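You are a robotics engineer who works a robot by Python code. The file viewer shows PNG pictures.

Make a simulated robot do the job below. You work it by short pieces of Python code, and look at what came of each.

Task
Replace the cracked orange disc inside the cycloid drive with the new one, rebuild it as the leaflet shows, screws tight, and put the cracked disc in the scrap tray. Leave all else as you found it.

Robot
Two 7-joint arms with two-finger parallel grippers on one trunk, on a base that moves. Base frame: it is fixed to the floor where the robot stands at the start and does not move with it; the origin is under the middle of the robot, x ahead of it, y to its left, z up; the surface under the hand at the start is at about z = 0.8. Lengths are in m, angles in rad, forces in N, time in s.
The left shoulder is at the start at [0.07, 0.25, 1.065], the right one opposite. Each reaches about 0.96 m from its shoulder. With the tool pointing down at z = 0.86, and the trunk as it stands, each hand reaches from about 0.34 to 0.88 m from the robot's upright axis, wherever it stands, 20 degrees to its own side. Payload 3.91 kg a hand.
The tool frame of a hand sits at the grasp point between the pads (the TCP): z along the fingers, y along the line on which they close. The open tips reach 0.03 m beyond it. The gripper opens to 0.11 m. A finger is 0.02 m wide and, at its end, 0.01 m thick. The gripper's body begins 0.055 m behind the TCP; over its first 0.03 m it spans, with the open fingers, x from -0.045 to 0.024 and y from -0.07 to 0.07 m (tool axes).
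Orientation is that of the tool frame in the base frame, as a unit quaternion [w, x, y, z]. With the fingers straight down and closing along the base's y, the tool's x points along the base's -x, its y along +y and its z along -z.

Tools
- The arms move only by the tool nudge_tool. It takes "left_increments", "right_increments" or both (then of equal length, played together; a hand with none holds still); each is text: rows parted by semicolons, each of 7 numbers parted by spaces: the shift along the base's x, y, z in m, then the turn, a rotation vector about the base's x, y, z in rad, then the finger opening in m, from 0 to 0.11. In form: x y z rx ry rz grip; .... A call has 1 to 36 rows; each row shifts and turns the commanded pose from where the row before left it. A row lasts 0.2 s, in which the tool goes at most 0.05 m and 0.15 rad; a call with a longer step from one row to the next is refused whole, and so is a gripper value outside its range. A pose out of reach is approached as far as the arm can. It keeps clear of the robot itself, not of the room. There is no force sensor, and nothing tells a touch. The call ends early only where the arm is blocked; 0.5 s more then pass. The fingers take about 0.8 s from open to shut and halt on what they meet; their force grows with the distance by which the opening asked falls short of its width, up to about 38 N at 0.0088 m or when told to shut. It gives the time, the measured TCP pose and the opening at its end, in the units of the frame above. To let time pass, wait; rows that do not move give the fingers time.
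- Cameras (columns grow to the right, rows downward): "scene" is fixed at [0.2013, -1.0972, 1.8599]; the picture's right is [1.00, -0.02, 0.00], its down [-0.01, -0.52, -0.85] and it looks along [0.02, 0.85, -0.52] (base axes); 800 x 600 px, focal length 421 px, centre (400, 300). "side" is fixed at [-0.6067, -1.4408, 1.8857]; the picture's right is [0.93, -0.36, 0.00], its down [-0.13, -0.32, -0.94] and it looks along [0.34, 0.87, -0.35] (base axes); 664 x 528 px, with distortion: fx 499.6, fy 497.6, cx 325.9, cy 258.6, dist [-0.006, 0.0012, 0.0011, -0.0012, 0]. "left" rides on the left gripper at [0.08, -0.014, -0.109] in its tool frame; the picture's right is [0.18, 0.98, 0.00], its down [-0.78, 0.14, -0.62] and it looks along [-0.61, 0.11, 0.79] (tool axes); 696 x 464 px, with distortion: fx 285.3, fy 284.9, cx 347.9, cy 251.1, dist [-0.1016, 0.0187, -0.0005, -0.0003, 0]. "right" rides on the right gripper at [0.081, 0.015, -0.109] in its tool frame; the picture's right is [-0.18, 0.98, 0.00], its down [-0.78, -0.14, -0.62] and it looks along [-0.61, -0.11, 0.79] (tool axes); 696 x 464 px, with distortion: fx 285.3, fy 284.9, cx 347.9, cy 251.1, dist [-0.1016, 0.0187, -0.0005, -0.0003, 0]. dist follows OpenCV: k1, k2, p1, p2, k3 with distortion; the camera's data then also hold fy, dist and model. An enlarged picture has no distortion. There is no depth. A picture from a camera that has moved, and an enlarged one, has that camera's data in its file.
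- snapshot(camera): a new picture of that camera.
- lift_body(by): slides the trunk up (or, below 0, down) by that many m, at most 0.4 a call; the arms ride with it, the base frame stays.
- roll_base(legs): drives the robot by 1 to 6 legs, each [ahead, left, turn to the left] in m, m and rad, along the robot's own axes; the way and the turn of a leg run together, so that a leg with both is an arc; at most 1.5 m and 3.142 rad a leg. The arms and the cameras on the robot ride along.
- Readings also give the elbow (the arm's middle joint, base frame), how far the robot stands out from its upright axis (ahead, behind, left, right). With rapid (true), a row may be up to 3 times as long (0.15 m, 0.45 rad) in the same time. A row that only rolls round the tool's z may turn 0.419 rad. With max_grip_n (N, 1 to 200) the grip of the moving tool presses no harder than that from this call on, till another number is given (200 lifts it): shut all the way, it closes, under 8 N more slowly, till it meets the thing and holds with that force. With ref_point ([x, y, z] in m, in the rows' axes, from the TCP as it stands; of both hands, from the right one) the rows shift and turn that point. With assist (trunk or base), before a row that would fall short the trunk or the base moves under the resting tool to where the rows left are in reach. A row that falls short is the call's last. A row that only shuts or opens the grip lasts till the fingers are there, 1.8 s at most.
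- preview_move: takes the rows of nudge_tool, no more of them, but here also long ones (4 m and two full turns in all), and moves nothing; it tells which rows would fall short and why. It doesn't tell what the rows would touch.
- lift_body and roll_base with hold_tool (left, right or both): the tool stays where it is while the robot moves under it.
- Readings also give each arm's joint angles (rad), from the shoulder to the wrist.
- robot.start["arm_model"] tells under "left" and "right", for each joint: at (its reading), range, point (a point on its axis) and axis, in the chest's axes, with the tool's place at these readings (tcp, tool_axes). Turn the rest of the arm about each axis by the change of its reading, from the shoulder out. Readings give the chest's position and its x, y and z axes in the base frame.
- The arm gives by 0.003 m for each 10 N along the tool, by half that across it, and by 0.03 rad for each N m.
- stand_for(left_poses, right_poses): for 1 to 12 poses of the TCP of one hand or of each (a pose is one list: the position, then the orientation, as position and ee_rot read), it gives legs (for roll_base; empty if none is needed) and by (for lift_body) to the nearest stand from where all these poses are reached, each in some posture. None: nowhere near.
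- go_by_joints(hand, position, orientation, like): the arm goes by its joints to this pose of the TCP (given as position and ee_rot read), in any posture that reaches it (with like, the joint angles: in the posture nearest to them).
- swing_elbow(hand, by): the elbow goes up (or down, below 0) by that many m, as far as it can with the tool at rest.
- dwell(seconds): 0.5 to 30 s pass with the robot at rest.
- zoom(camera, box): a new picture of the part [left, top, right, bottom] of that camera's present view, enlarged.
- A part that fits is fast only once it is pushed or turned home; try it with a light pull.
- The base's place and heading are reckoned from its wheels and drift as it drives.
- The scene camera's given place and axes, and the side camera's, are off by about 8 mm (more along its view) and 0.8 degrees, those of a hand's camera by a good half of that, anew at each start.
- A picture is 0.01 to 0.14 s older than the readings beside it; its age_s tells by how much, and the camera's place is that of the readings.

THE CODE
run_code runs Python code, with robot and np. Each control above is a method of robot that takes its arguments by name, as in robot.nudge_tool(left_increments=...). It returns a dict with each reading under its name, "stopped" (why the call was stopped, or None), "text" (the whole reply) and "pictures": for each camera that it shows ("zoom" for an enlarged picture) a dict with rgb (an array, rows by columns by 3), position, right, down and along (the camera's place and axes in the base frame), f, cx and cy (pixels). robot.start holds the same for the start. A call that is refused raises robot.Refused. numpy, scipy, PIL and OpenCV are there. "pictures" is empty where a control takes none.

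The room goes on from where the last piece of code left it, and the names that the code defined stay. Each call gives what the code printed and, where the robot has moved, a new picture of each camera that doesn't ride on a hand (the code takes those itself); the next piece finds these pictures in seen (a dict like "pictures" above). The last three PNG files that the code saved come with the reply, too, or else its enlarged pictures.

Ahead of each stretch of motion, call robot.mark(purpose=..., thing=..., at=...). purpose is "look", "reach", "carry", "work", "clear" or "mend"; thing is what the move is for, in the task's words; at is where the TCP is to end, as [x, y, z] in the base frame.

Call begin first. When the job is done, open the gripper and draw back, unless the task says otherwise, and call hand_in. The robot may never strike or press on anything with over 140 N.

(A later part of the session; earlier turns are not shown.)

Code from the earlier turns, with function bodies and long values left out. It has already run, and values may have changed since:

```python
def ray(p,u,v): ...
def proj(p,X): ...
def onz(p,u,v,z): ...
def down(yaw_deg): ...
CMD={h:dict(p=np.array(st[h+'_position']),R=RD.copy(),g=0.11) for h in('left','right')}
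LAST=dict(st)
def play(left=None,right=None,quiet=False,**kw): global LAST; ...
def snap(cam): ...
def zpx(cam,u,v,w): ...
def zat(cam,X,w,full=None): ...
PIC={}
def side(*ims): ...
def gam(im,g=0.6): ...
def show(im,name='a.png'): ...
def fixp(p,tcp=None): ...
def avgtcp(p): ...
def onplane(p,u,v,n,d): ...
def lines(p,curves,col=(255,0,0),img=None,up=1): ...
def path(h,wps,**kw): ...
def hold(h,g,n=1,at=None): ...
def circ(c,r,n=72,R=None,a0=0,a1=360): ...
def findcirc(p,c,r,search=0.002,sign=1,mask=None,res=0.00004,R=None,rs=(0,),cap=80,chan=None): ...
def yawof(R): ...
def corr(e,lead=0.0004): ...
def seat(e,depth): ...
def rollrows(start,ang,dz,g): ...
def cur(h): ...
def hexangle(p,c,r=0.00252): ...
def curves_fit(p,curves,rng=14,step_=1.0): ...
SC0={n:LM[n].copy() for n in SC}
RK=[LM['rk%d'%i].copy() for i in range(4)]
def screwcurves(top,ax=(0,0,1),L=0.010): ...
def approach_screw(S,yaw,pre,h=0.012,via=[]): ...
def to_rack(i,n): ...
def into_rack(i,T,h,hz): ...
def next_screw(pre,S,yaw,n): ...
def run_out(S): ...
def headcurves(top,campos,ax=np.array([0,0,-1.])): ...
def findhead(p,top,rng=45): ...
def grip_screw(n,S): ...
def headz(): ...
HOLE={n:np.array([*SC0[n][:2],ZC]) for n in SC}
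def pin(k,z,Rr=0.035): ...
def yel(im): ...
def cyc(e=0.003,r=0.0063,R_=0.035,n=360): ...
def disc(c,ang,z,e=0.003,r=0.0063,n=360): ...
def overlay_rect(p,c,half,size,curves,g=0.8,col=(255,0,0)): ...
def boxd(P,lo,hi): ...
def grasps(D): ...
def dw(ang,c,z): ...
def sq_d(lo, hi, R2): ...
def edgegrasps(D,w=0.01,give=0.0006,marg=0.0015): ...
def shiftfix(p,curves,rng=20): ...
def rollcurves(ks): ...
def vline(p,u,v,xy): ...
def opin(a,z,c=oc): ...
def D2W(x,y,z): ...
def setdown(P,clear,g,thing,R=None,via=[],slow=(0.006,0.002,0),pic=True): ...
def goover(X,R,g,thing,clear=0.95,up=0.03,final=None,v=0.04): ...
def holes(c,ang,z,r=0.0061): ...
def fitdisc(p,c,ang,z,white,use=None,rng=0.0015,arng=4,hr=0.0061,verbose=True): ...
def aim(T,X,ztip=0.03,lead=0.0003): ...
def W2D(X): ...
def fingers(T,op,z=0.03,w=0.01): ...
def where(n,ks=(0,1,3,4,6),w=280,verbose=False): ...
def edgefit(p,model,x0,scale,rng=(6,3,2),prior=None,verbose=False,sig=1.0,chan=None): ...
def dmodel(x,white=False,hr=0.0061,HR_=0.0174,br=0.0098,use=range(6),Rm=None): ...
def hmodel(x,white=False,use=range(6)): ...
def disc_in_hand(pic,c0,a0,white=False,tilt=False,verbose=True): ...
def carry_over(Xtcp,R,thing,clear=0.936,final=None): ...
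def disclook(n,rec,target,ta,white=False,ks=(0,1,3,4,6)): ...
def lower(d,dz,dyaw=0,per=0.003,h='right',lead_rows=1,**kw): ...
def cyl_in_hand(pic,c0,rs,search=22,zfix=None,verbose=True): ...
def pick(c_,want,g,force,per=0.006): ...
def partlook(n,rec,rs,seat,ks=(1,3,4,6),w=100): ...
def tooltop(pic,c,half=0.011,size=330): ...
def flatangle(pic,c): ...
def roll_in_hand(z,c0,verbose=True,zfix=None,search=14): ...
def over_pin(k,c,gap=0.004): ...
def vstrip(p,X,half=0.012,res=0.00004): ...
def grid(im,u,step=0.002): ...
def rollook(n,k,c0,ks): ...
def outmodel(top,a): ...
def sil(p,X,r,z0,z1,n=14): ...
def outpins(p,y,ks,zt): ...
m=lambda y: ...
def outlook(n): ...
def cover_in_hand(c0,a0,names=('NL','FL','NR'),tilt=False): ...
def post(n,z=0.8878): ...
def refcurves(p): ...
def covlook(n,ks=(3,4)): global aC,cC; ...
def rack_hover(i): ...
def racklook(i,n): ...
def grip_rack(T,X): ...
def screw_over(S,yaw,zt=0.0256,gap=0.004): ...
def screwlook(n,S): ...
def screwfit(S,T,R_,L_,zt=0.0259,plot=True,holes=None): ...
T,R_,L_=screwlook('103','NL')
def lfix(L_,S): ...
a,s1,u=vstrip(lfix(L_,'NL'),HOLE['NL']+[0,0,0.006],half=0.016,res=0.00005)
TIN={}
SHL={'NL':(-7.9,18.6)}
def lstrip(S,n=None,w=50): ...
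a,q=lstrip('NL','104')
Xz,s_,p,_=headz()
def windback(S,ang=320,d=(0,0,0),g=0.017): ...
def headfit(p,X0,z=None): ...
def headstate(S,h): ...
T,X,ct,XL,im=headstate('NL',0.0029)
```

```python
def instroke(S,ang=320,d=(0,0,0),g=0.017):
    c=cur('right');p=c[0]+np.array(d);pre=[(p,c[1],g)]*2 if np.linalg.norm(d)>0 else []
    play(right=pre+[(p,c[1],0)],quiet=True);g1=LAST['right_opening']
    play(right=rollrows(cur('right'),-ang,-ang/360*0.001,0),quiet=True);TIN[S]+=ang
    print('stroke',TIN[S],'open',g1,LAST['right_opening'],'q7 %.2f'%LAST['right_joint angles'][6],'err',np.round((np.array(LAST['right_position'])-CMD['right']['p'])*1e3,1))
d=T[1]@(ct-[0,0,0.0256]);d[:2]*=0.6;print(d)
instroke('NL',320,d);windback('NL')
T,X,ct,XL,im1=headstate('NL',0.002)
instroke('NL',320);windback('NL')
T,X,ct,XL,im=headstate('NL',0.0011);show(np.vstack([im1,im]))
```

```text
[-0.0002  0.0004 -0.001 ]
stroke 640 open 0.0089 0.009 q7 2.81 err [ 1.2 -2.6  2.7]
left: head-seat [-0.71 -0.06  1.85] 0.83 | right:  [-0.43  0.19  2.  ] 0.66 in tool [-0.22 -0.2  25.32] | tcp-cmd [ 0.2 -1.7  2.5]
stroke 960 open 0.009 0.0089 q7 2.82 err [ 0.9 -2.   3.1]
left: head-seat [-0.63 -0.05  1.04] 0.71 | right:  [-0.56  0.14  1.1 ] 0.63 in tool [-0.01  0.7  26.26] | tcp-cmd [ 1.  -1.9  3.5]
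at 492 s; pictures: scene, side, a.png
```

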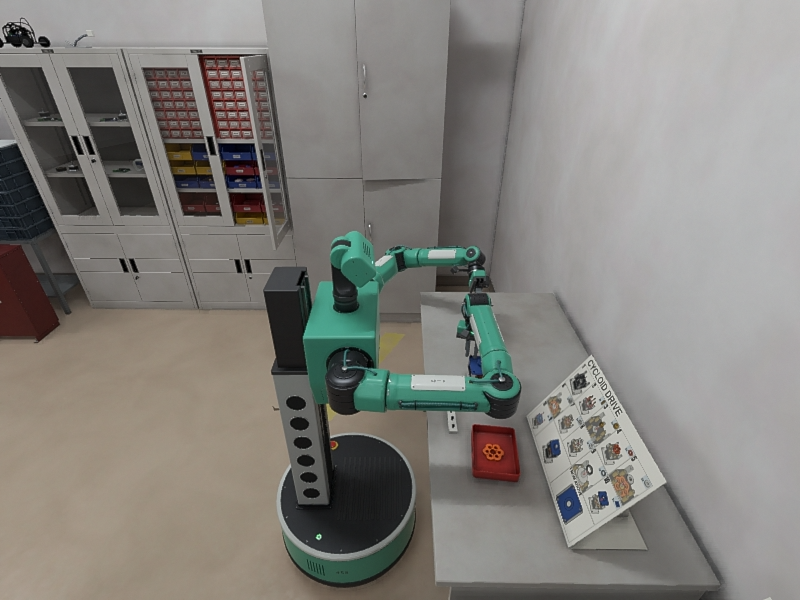

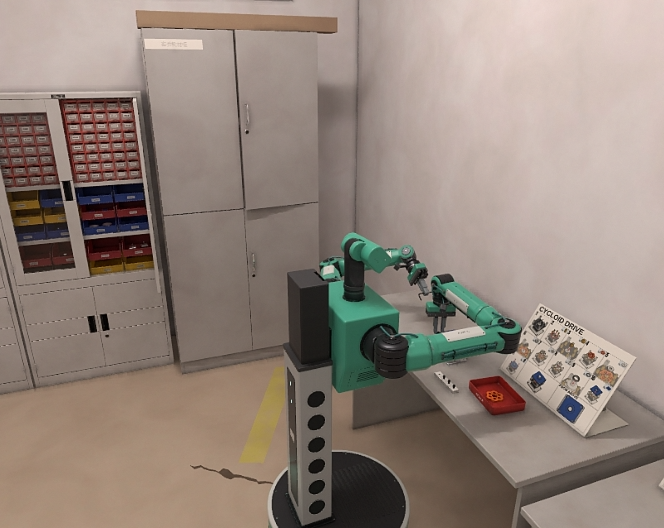

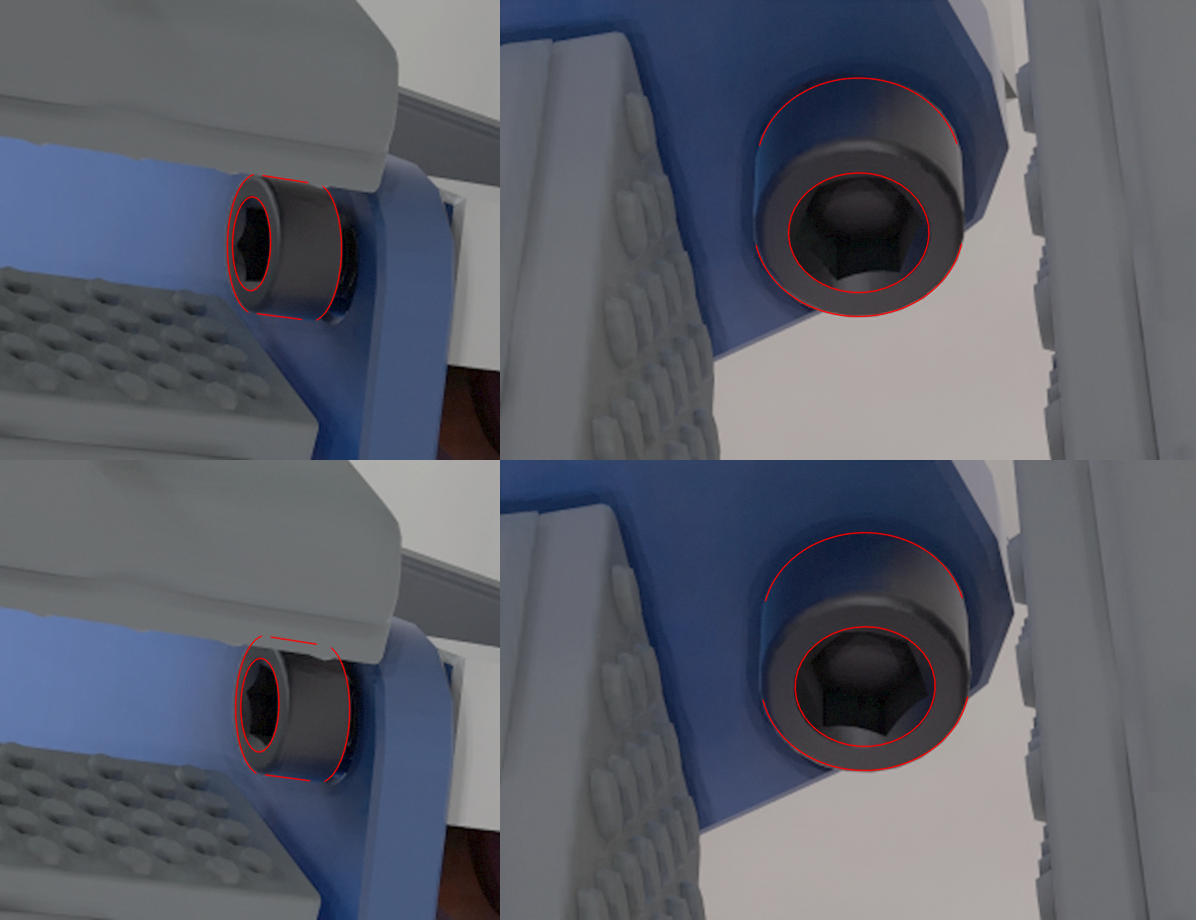

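```python
c=cur('right');play(right=[(c[0],c[1],0)],quiet=True);pa=zpx('right',345,218,50)
play(right=rollrows(cur('right'),-320,-0.0007,0));TIN['NL']+=320
pb=zpx('right',345,218,50)
robot.mark(purpose='clear',thing='screw',at=list(CMD['right']['p']+[0,0,0.02]))
play(right=hold('right',0.02),quiet=True)
T,X,ct,XL,im=headstate('NL',0.0002)
show(np.vstack([side(gam(pa['rgb'])[:,100:696],gam(pb['rgb'])[:,96:696]),im]))
```

```text
right t=496.4 pos [0.4722 0.0781 0.927 ] err mm [ 0.8 -1.4  4. ] rot mrad [-0.  0.  5.] open 0.0083 q [1.777, 0.161, -1.639, 1.775, -1.382, 1.494, 2.819]
left: head-seat [-0.77 -0.06  0.15] 0.59 | right:  [-0.3   0.94  0.2 ] 0.71 in tool [-0.21 -0.05 26.92] | tcp-cmd [ 0.6 -1.1  3.9]
at 497 s; pictures: scene, side, a.png
```

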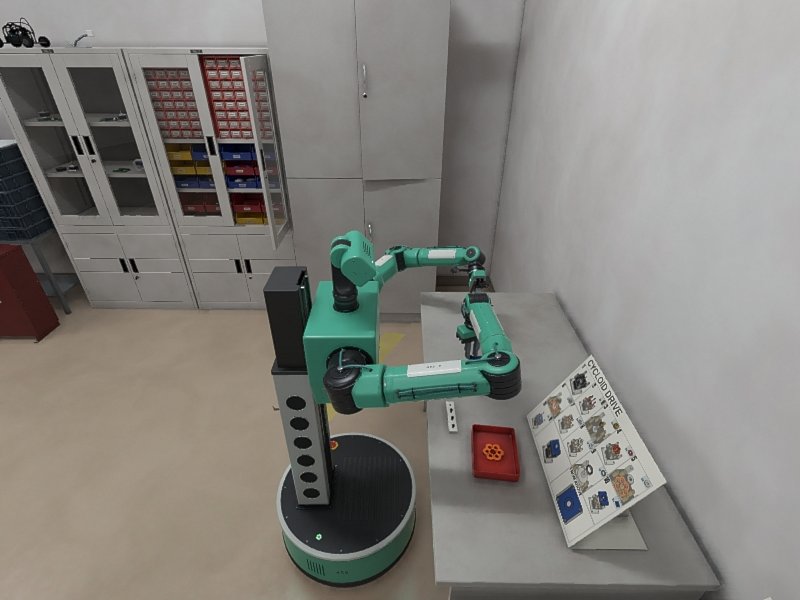

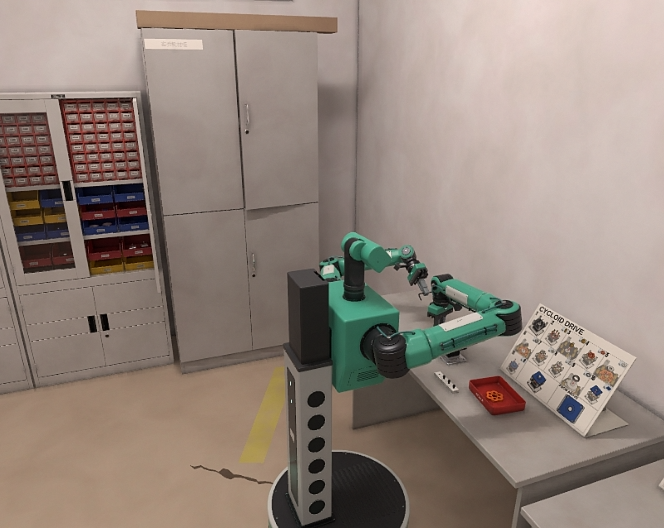

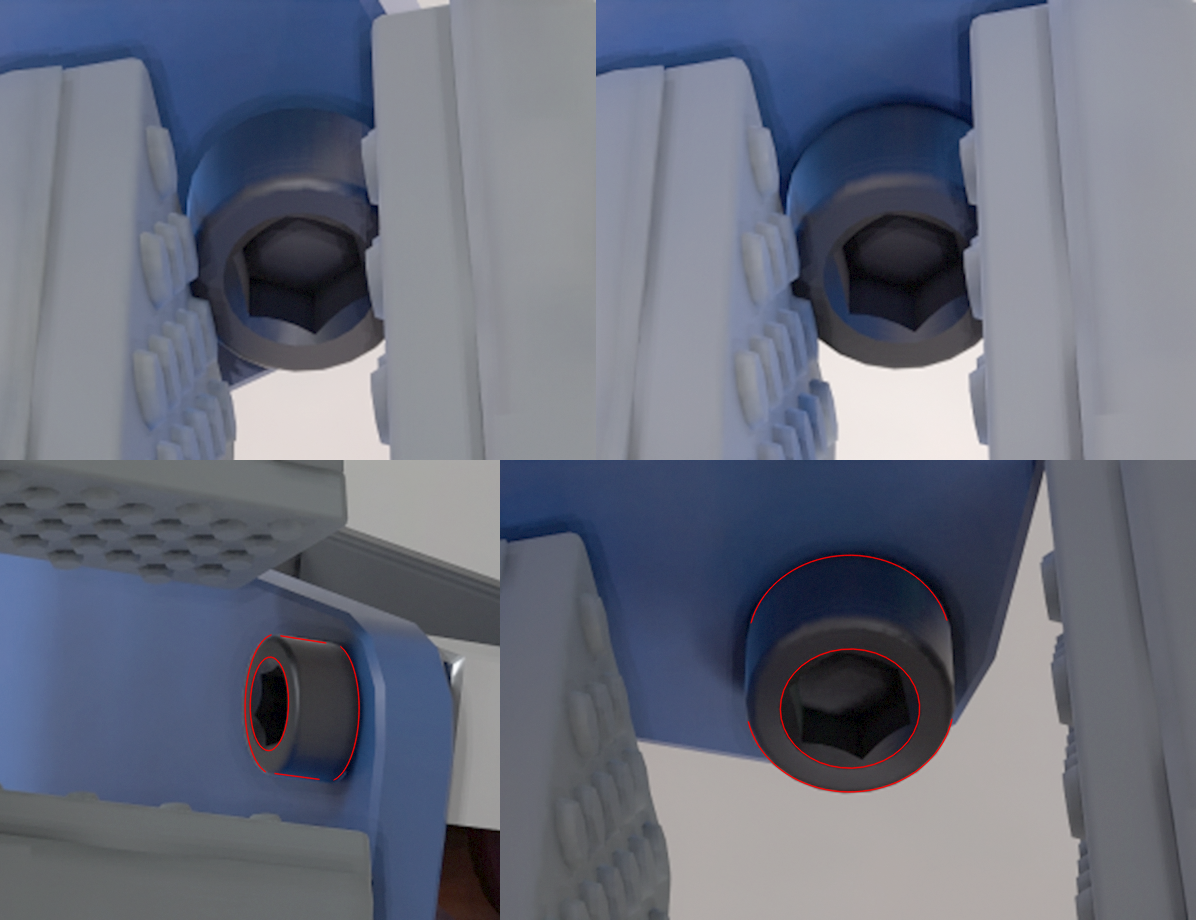

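```python
HREM={'NL':0.15}
def to_rack(i):
    c=CMD['right']['p'];y0=yawof(CMD['right']['R'])
    while y0>-100:y0-=360
    f=lambda t:down(y0+(-90-y0)*t);tgt=rack_hover(i);top=0.952
    s=path('right',[(c+[0,0,0.010],None,0.02)],v=0.006,ease=False)
    mid=c+(tgt-c)*0.75
    s+=path('right',[([c[0],c[1],top],f(0.08),0.02),([mid[0],mid[1],top],f(0.6),0.02),([tgt[0],tgt[1],0.90],f(0.88),0.02),(tgt,f(1),0.02)],v=0.035,w=0.14,blend=0.015,start=s[-1])
    robot.mark(purpose='reach',thing='screw',at=list(tgt-[0,0,0.008]));play(right=s)
def racklook(i,n):
    f=PIC['R'+n]=snap('right');T=avgtcp(f);top=np.array([RK[i][0],RK[i][1],0.8238]);p=fixp(zat('right',top,60,fixp(f,T)),T);PIC['R'+n+'z']=p
    X,s_=findhead(p,top);print('head-rack hole',np.round((X-top)*1e3,2),round(s_,2),'in tool',np.round(T[1].T@(X-T[0])*1e3,2))
    hc,r,sc_=findcirc(p,RK[i],0.0045,0.002,sign=1,rs=(-0.0005,-0.00025,0,0.00025));print('hole',np.round((hc-RK[i])*1e3,2),r,round(sc_,2))
    return T,X,lines(p,headcurves(X,p['position'])+[circ(hc,r)])
to_rack(2)
T,X,im=racklook(2,'105')
fl=snap('left');L=zat('left',D2W(0,0,0.89),150,fixp(fl));PIC['L105z']=L
show(side(im,gam(L['rgb'])))
```

```text
right t=502.2 pos [ 0.3866 -0.1014  0.8603] err mm [ 1.1 -0.9  3.8] rot mrad [-6.  3.  3.] open 0.02 q [1.536, 0.637, -1.553, 2.316, -1.593, 1.592, 0.103]
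head-rack hole [-0.05  0.82  0.  ] 0.88 in tool [-0.1  -0.3  37.01]
hole [-0.04 -0.32  0.  ] 0.0042499999999999994 0.38
at 502 s; pictures: scene, side, a.png
```

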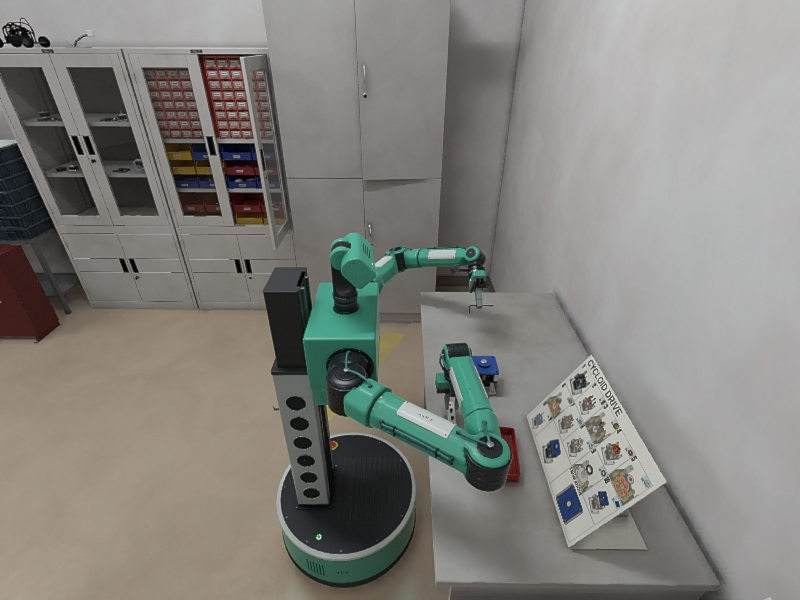

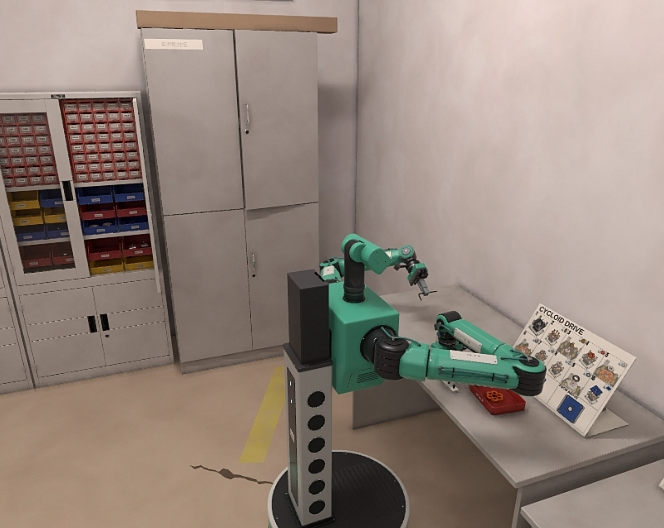

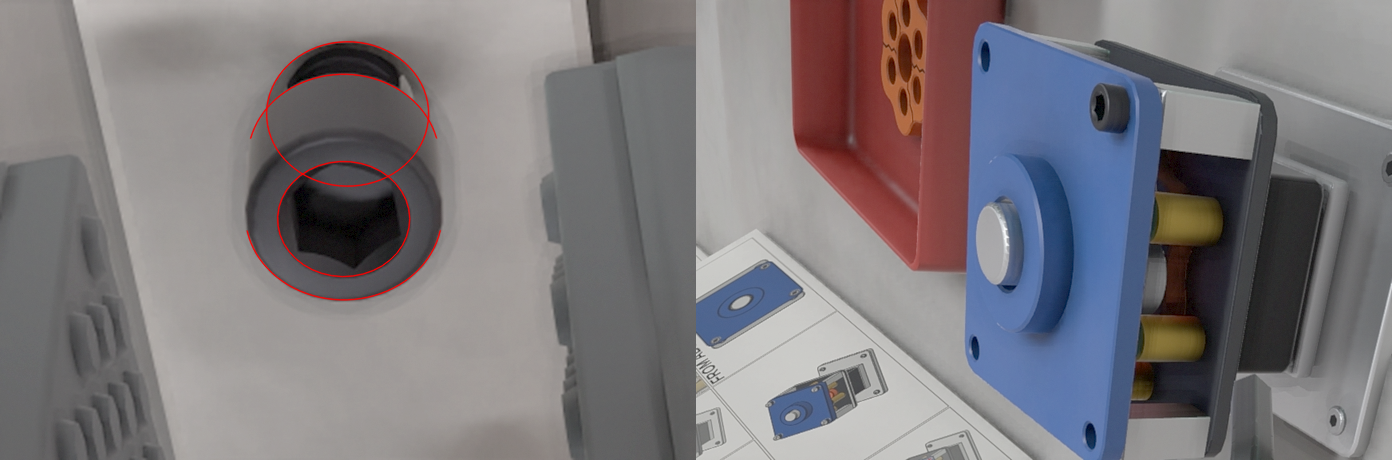

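```python
ZR=0.8228
def grip_rack(T,X,p):
    X=onz(p,*proj(p,X)[0],ZR)
    d=X-(T[0]+T[1]@[0,0,0.0254]);d[:2]=corr(-d[:2],0.0003);tgt=CMD['right']['p']+d
    robot.mark(purpose='reach',thing='screw',at=list(tgt))
    s=path('right',[(tgt,None,0.02)],v=0.005,nmin=2)
    play(right=s+hold('right',0.02,1,s[-1])+hold('right',0,1,s[-1]),max_grip_n=18)
    T2=avgtcp(snap('right'));zt=T2[0][2]-ZR
    Xz,s_,p,_=headz();c=onplane(p,*proj(p,Xz)[0],[0,0,1],zt);print('head on x=0 plane',np.round(Xz*1e3,2),round(s_,2),'by table',np.round(c*1e3,2),'open',LAST['right_opening']);return c,p
cS,p=grip_rack(T,X,PIC['R105z'])
assert 0.007<LAST['right_opening']<0.0098 and abs(cS[0])<0.002
s,tgt=screw_over('FR',58,zt=cS[2],gap=0.005)
robot.mark(purpose='carry',thing='screw',at=list(tgt-[0,0,0.013]));play(right=s)
T,R_,L_=screwlook('106','FR');ps=screwfit('FR',T,R_,L_)
```

```text
right t=504.3 pos [ 0.3872 -0.1025  0.8474] err mm [ 2.  -1.6  3.5] rot mrad [-3.  3.  1.] open 0.0086 q [1.511, 0.641, -1.569, 2.314, -1.627, 1.578, 0.099]
head on x=0 plane [ 0.   -0.18 25.37] 0.54 by table [ 0.11 -0.16 25.18] open 0.0086
right t=509.4 pos [ 0.5483 -0.0011  0.9429] err mm [ 0.9 -0.8  3.4] rot mrad [ 1. -2.  1.] open 0.0086 q [1.583, 0.321, -1.395, 1.696, -1.539, 1.744, -2.777]
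[-7.4 15.2] 0.66; [-0.9 18.8] 0.38; [-0.97 -0.26  0.  ] [ 0.74 -0.67  0.  ]
at 509 s; pictures: scene, side, a.png
```

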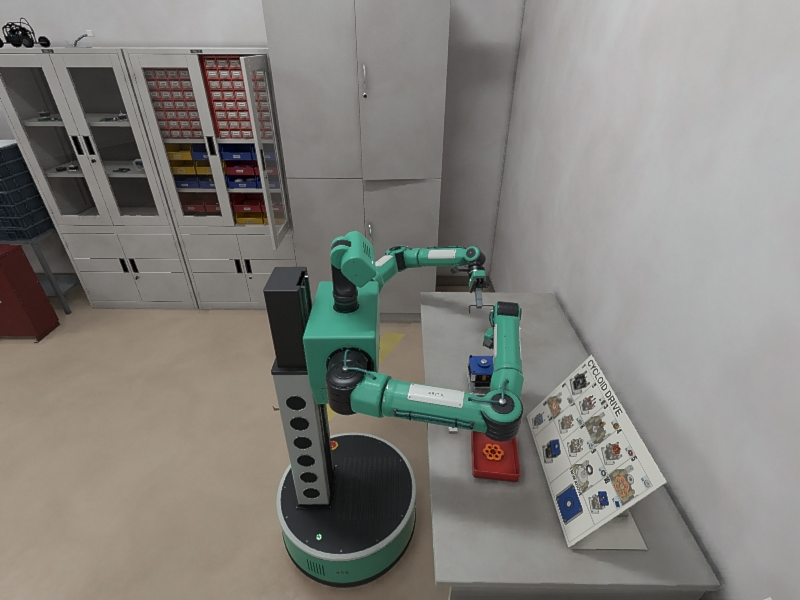

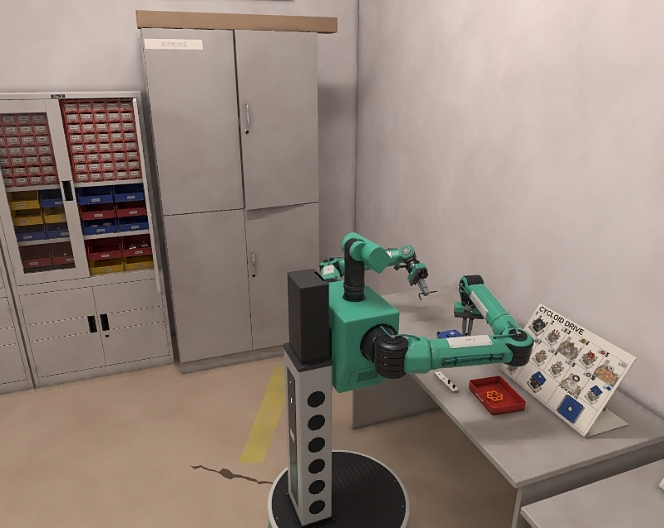

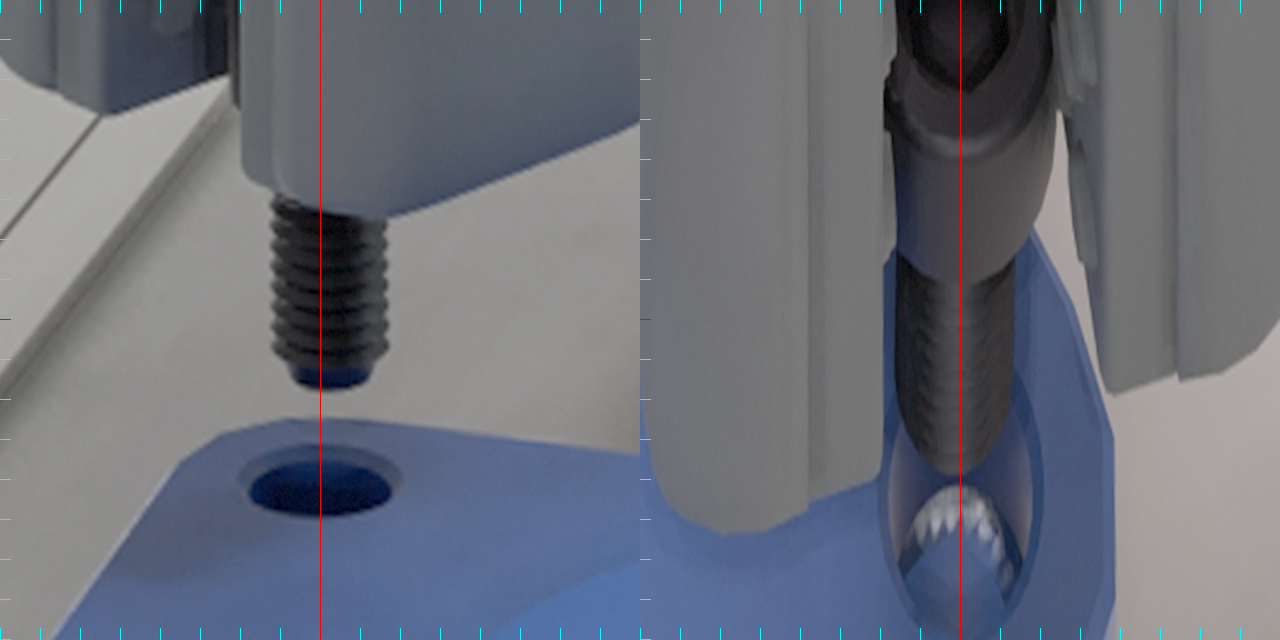

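```python
SHL['FR']=(-7.4,15.2)
lower([0,0],0.0143,per=0.003,lead_rows=0)
a,q=lstrip('FR','107');Xz,s_,p,_=headz();T=avgtcp(snap('right'));print(np.round(Xz*1e3,2),s_,(T[0]-CMD['right']['p'])*1e3,'head over seat',(T[0][2]-cS[2]-0.8998)*1e3,LAST['right_opening'])
show(side(a,gam(p['rgb'])))
```

```text
[ 0.   -0.09 25.26] 0.520803530231622 [ 0.6054 -0.5873  2.6052] head over seat 2.8051137554412353 0.0086
at 511 s; pictures: scene, side, a.png
```

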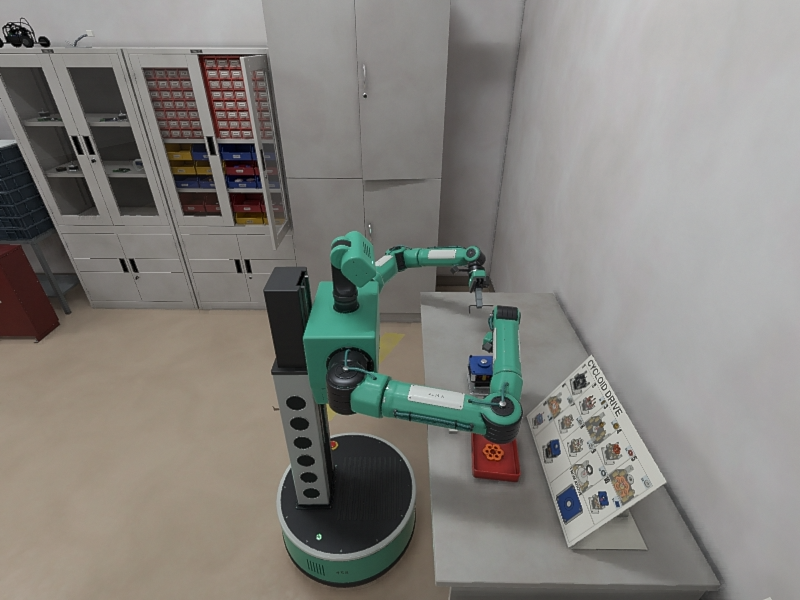

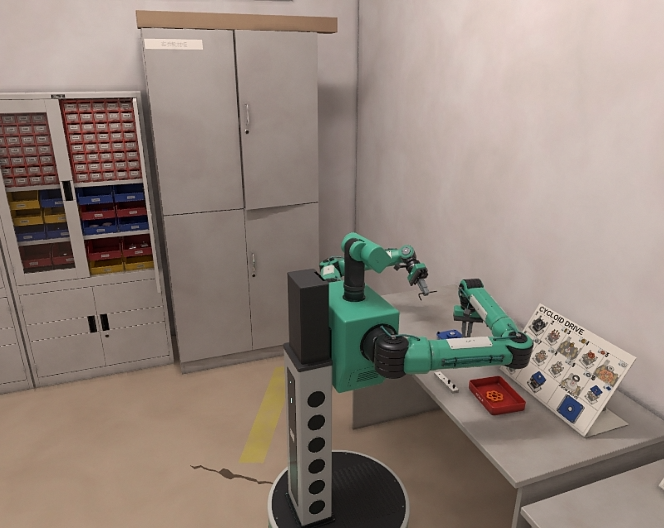

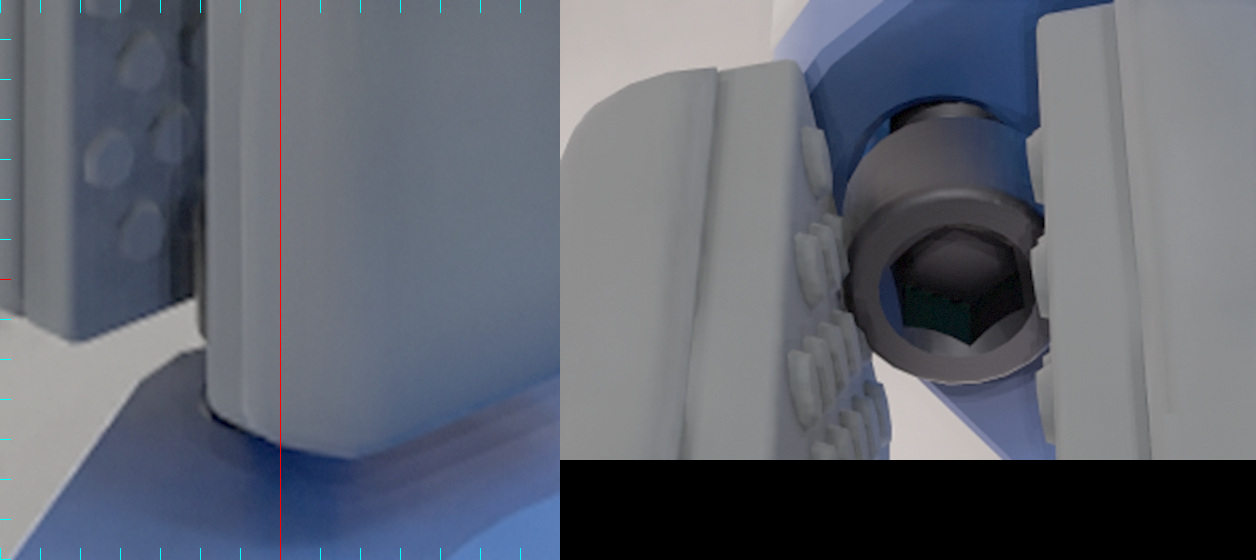

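```python
robot.mark(purpose='work',thing='screw',at=list(CMD['right']['p']-[0,0,0.0035]))
c=cur('right');st_=(c[0]-[0,0,0.0005],c[1],0)
play(right=rollrows(st_,-320,-0.0009,0));TIN['FR']=320
T,X,ct,XL,im=headstate('FR',0.0025);a,q=lstrip('FR');show(side(im,a))
```

```text
right t=514.1 pos [ 0.5486 -0.0008  0.9268] err mm [ 1.2 -0.5  3. ] rot mrad [-4. -2.  3.] open 0.0085 q [1.62, 0.328, -1.478, 1.702, -1.513, 1.674, 2.806]
left: head-seat [-0.54 -0.14  2.99] 0.65 | right:  [-0.6   1.05  2.5 ] 0.68 in tool [ 0.46 -0.1  24.74] | tcp-cmd [-0.3 -0.5  3.2]
at 514 s; pictures: scene, side, a.png
```

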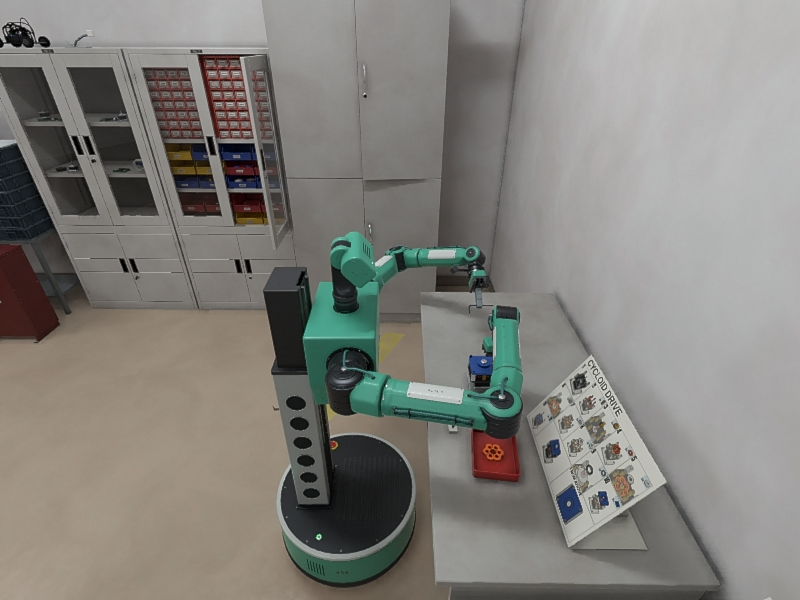

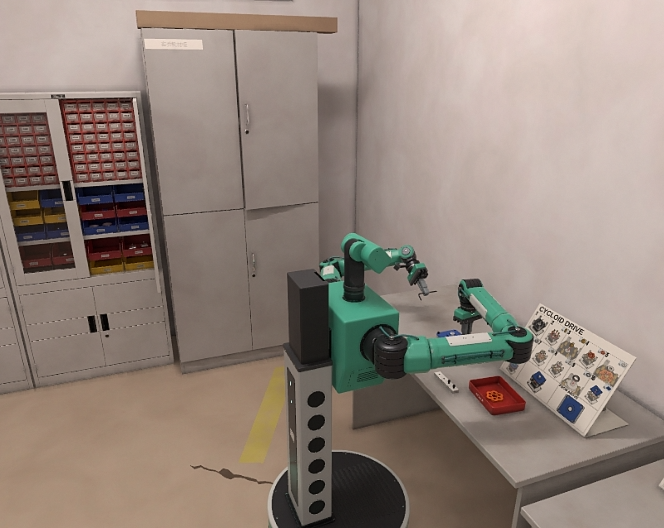

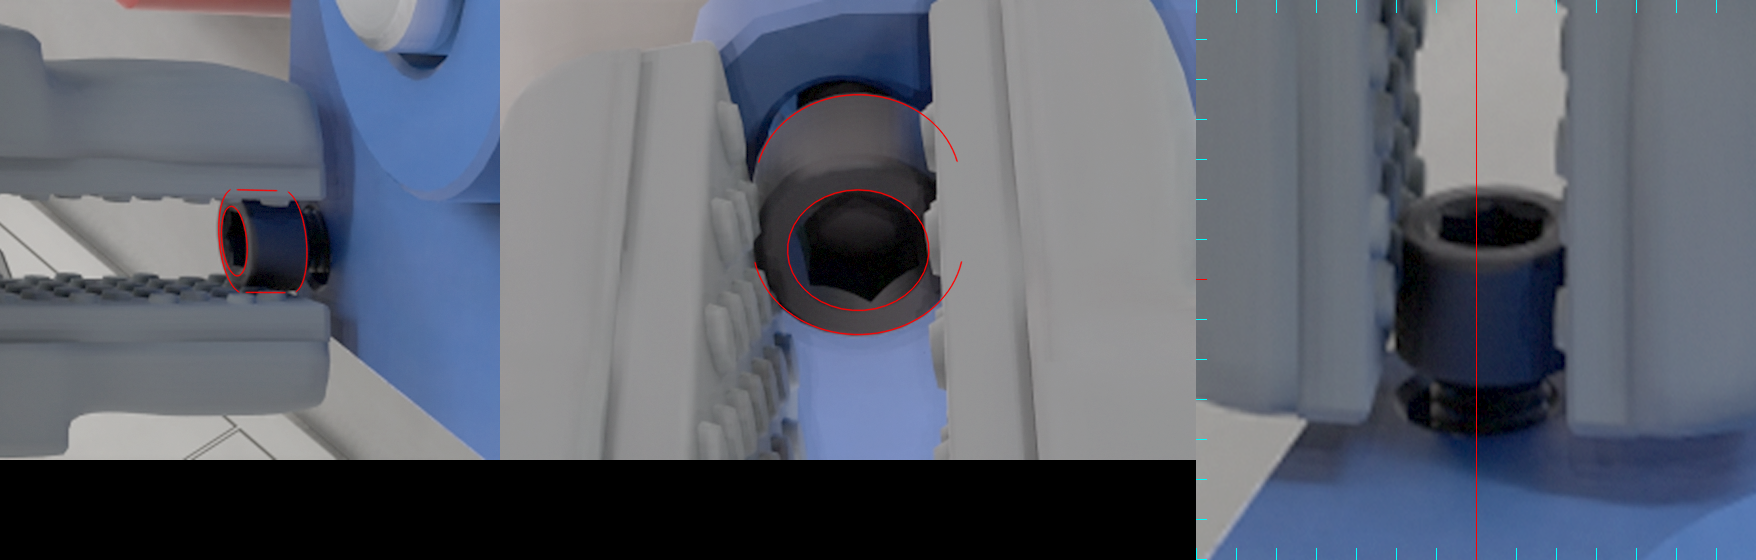

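```python
windback('FR',d=(0,0,0.0006));instroke('FR')
T,X,ct,XL,im1=headstate('FR',0.0021)
if XL[2]-SC0['FR'][2]<0.0025:
    windback('FR');instroke('FR')
    T,X,ct,XL,im=headstate('FR',0.0012);show(np.vstack([im1,im]))
else: show(im1)
```

```text
stroke 640 open 0.009 0.0087 q7 2.81 err [ 0.6 -2.6  3.6]
left: head-seat [-0.54 -0.15  2.04] 0.64 | right:  [-0.65 -0.02  2.1 ] 0.7 in tool [ 0.18 -0.02 25.03] | tcp-cmd [-0.1 -1.9  3.4]
stroke 960 open 0.0089 0.0088 q7 2.81 err [ 0.2 -2.   2.6]
left: head-seat [-0.54 -0.14  1.25] 0.65 | right:  [-0.83  0.91  1.2 ] 0.75 in tool [ 0.19 -0.06 24.81] | tcp-cmd [-0.3 -1.   3.2]
at 530 s; pictures: scene, side, a.png
```

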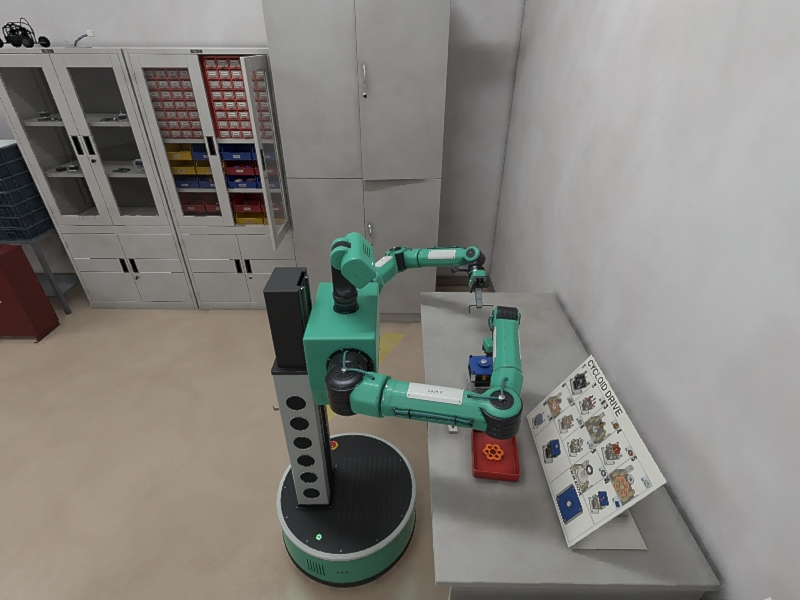

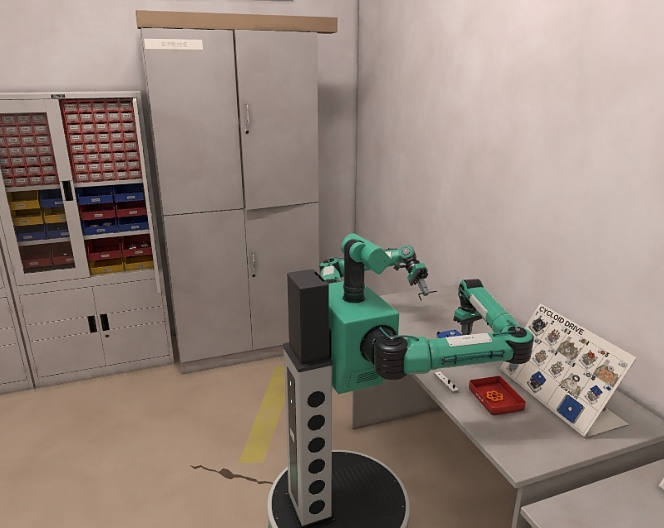

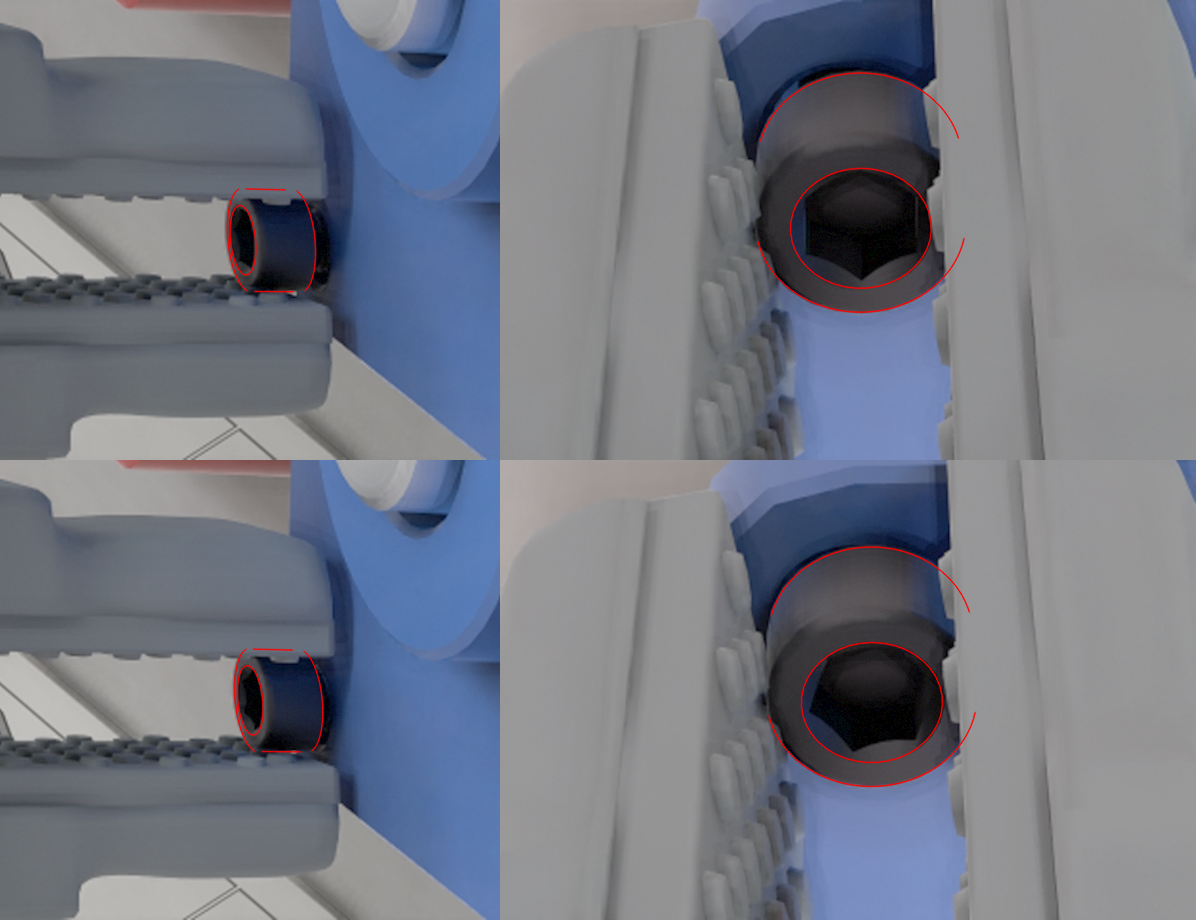

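```python
def laststroke(S,ang=320,d=(0,0,0.0006)):
    windback(S,ang=320,d=d);c=cur('right');play(right=[(c[0],c[1],0)],quiet=True);pa=zpx('right',345,218,50)
    play(right=rollrows(cur('right'),-ang,-0.0008*ang/320,0));TIN[S]+=ang
    pb=zpx('right',345,218,50)
    T,X,ct,XL,im=headstate(S,0.0003)
    show(np.vstack([side(gam(pa['rgb'])[:,100:696],gam(pb['rgb'])[:,96:696]),im]));return XL
XL=laststroke('FR',323)
```

```text
right t=538.4 pos [ 0.5485 -0.0024  0.9261] err mm [ 1.1 -2.1  3.7] rot mrad [-0.  6.  6.] open 0.0085 q [1.62, 0.328, -1.473, 1.698, -1.508, 1.677, 2.854]
left: head-seat [-0.63 -0.17  0.35] 0.51 | right:  [0.52 0.6  0.3 ] 0.6 in tool [ 0.23 -0.11 26.01] | tcp-cmd [ 1.  -1.2  3.7]
at 538 s; pictures: scene, side, a.png
```

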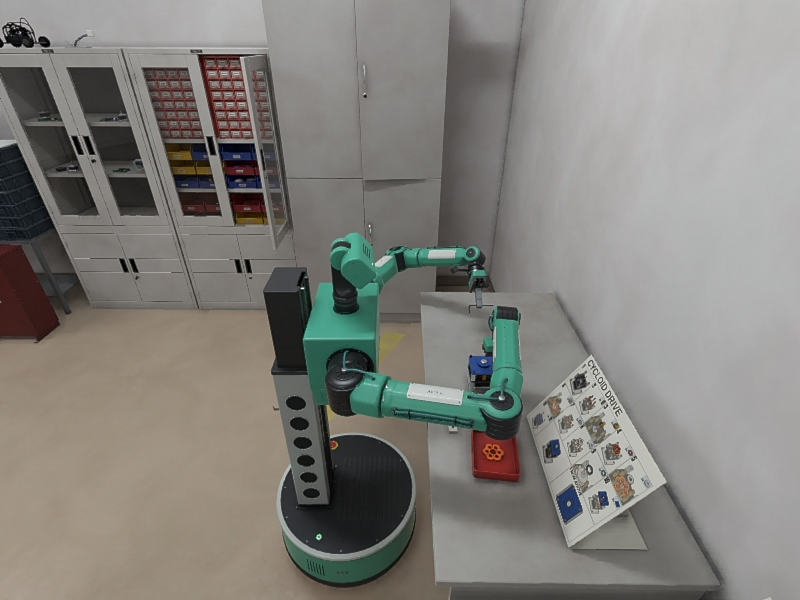

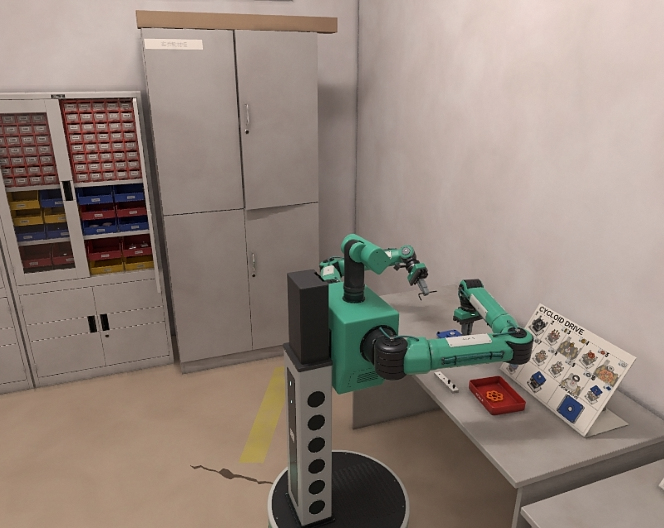

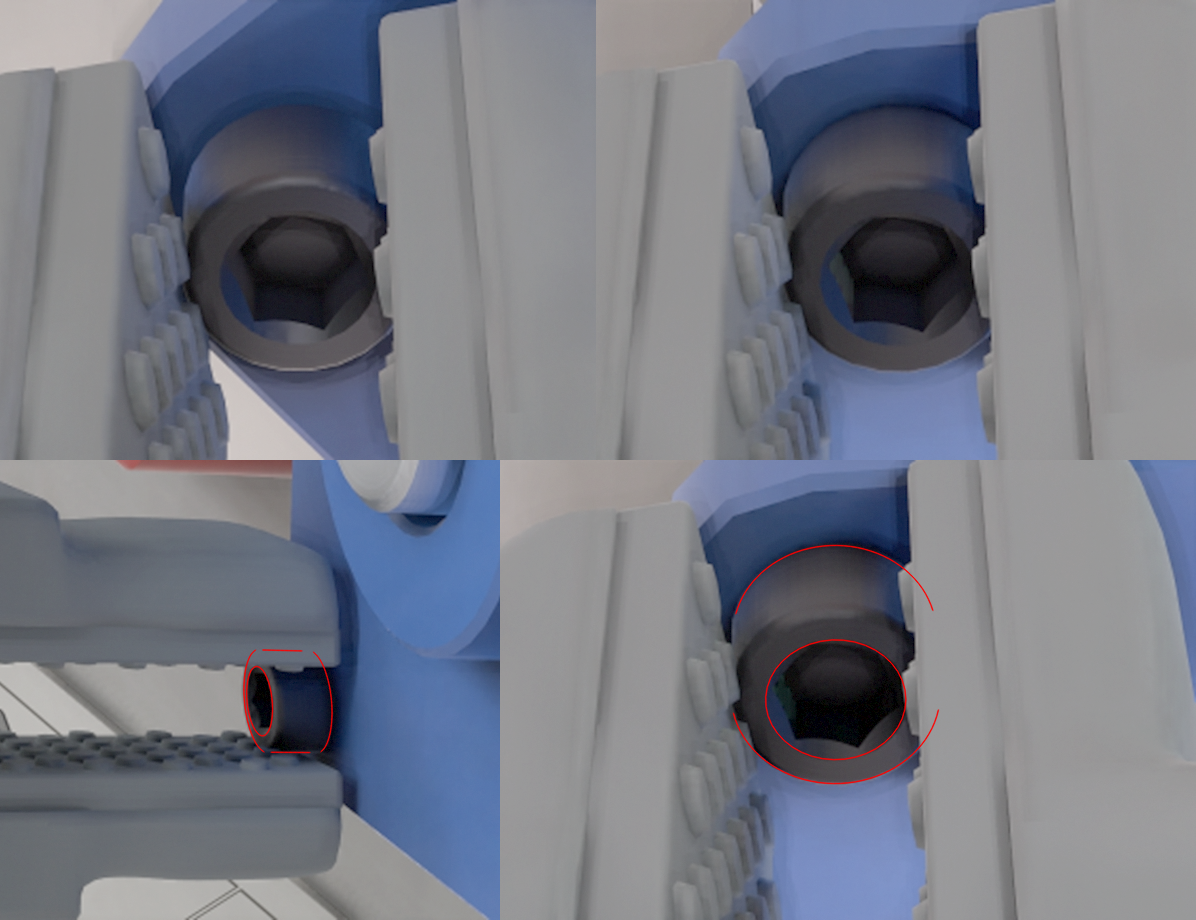

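```python
HREM['FR']=0.35
def release_screw(S):
    robot.mark(purpose='clear',thing='screw',at=list(CMD['right']['p']+[0,0,0.02]))
    play(right=hold('right',0.02),quiet=True)
    f=snap('right');T=avgtcp(f);top=SC0[S]+[0,0,0.0002];p=fixp(zat('right',top,60,fixp(f,T)),T);X,s_=findhead(p,top);HEX[S]=hexangle(p,X);PIC['hex'+S]=(p,X);print('hex',S,HEX[S])
HEX={}
release_screw('FR')
to_rack(1)
T,X,im=racklook(1,'108');assert np.abs((X-RK[1])[:2]).max()<0.003
cS,p=grip_rack(T,X,PIC['R108z'])
assert 0.007<LAST['right_opening']<0.0098 and abs(cS[0])<0.002
s,tgt=screw_over('FL',58,zt=cS[2],gap=0.005)
robot.mark(purpose='carry',thing='screw',at=list(tgt-[0,0,0.013]));play(right=s)
T,R_,L_=screwlook('109','FL');ps=screwfit('FL',T,R_,L_)
```

```text
hex FR 46.0
right t=544.5 pos [ 0.3865 -0.1353  0.8577] err mm [ 2.  -2.8  1.2] rot mrad [-1.  4.  6.] open 0.0195 q [1.405, 0.731, -1.421, 2.351, -1.63, 1.686, 0.031]
head-rack hole [1.13 1.05 0.  ] 0.92 in tool [ 0.12 -0.26 34.29]
hole [0.35 0.77 0.  ] 0.0042499999999999994 0.44
right t=546.7 pos [ 0.3846 -0.1353  0.85  ] err mm [ 0.3 -2.5  3.4] rot mrad [-4.  1.  3.] open 0.0088 q [1.389, 0.733, -1.435, 2.354, -1.658, 1.679, 0.033]
head on x=0 plane [ 0.    0.   27.46] 0.85 by table [ 0.09  0.02 27.3 ] open 0.0088
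right t=551.8 pos [0.5494 0.0764 0.9453] err mm [-0.2 -1.1  3.7] rot mrad [-0.  0. 10.] open 0.0088 q [1.609, 0.133, -1.419, 1.541, -1.541, 1.728, -2.751]
[-6.5 13.5] 0.6; [ 6.2 15.6] 0.54; [-0.95 -0.33  0.  ] [ 0.73 -0.68  0.  ]
at 552 s; pictures: scene, side, a.png
```

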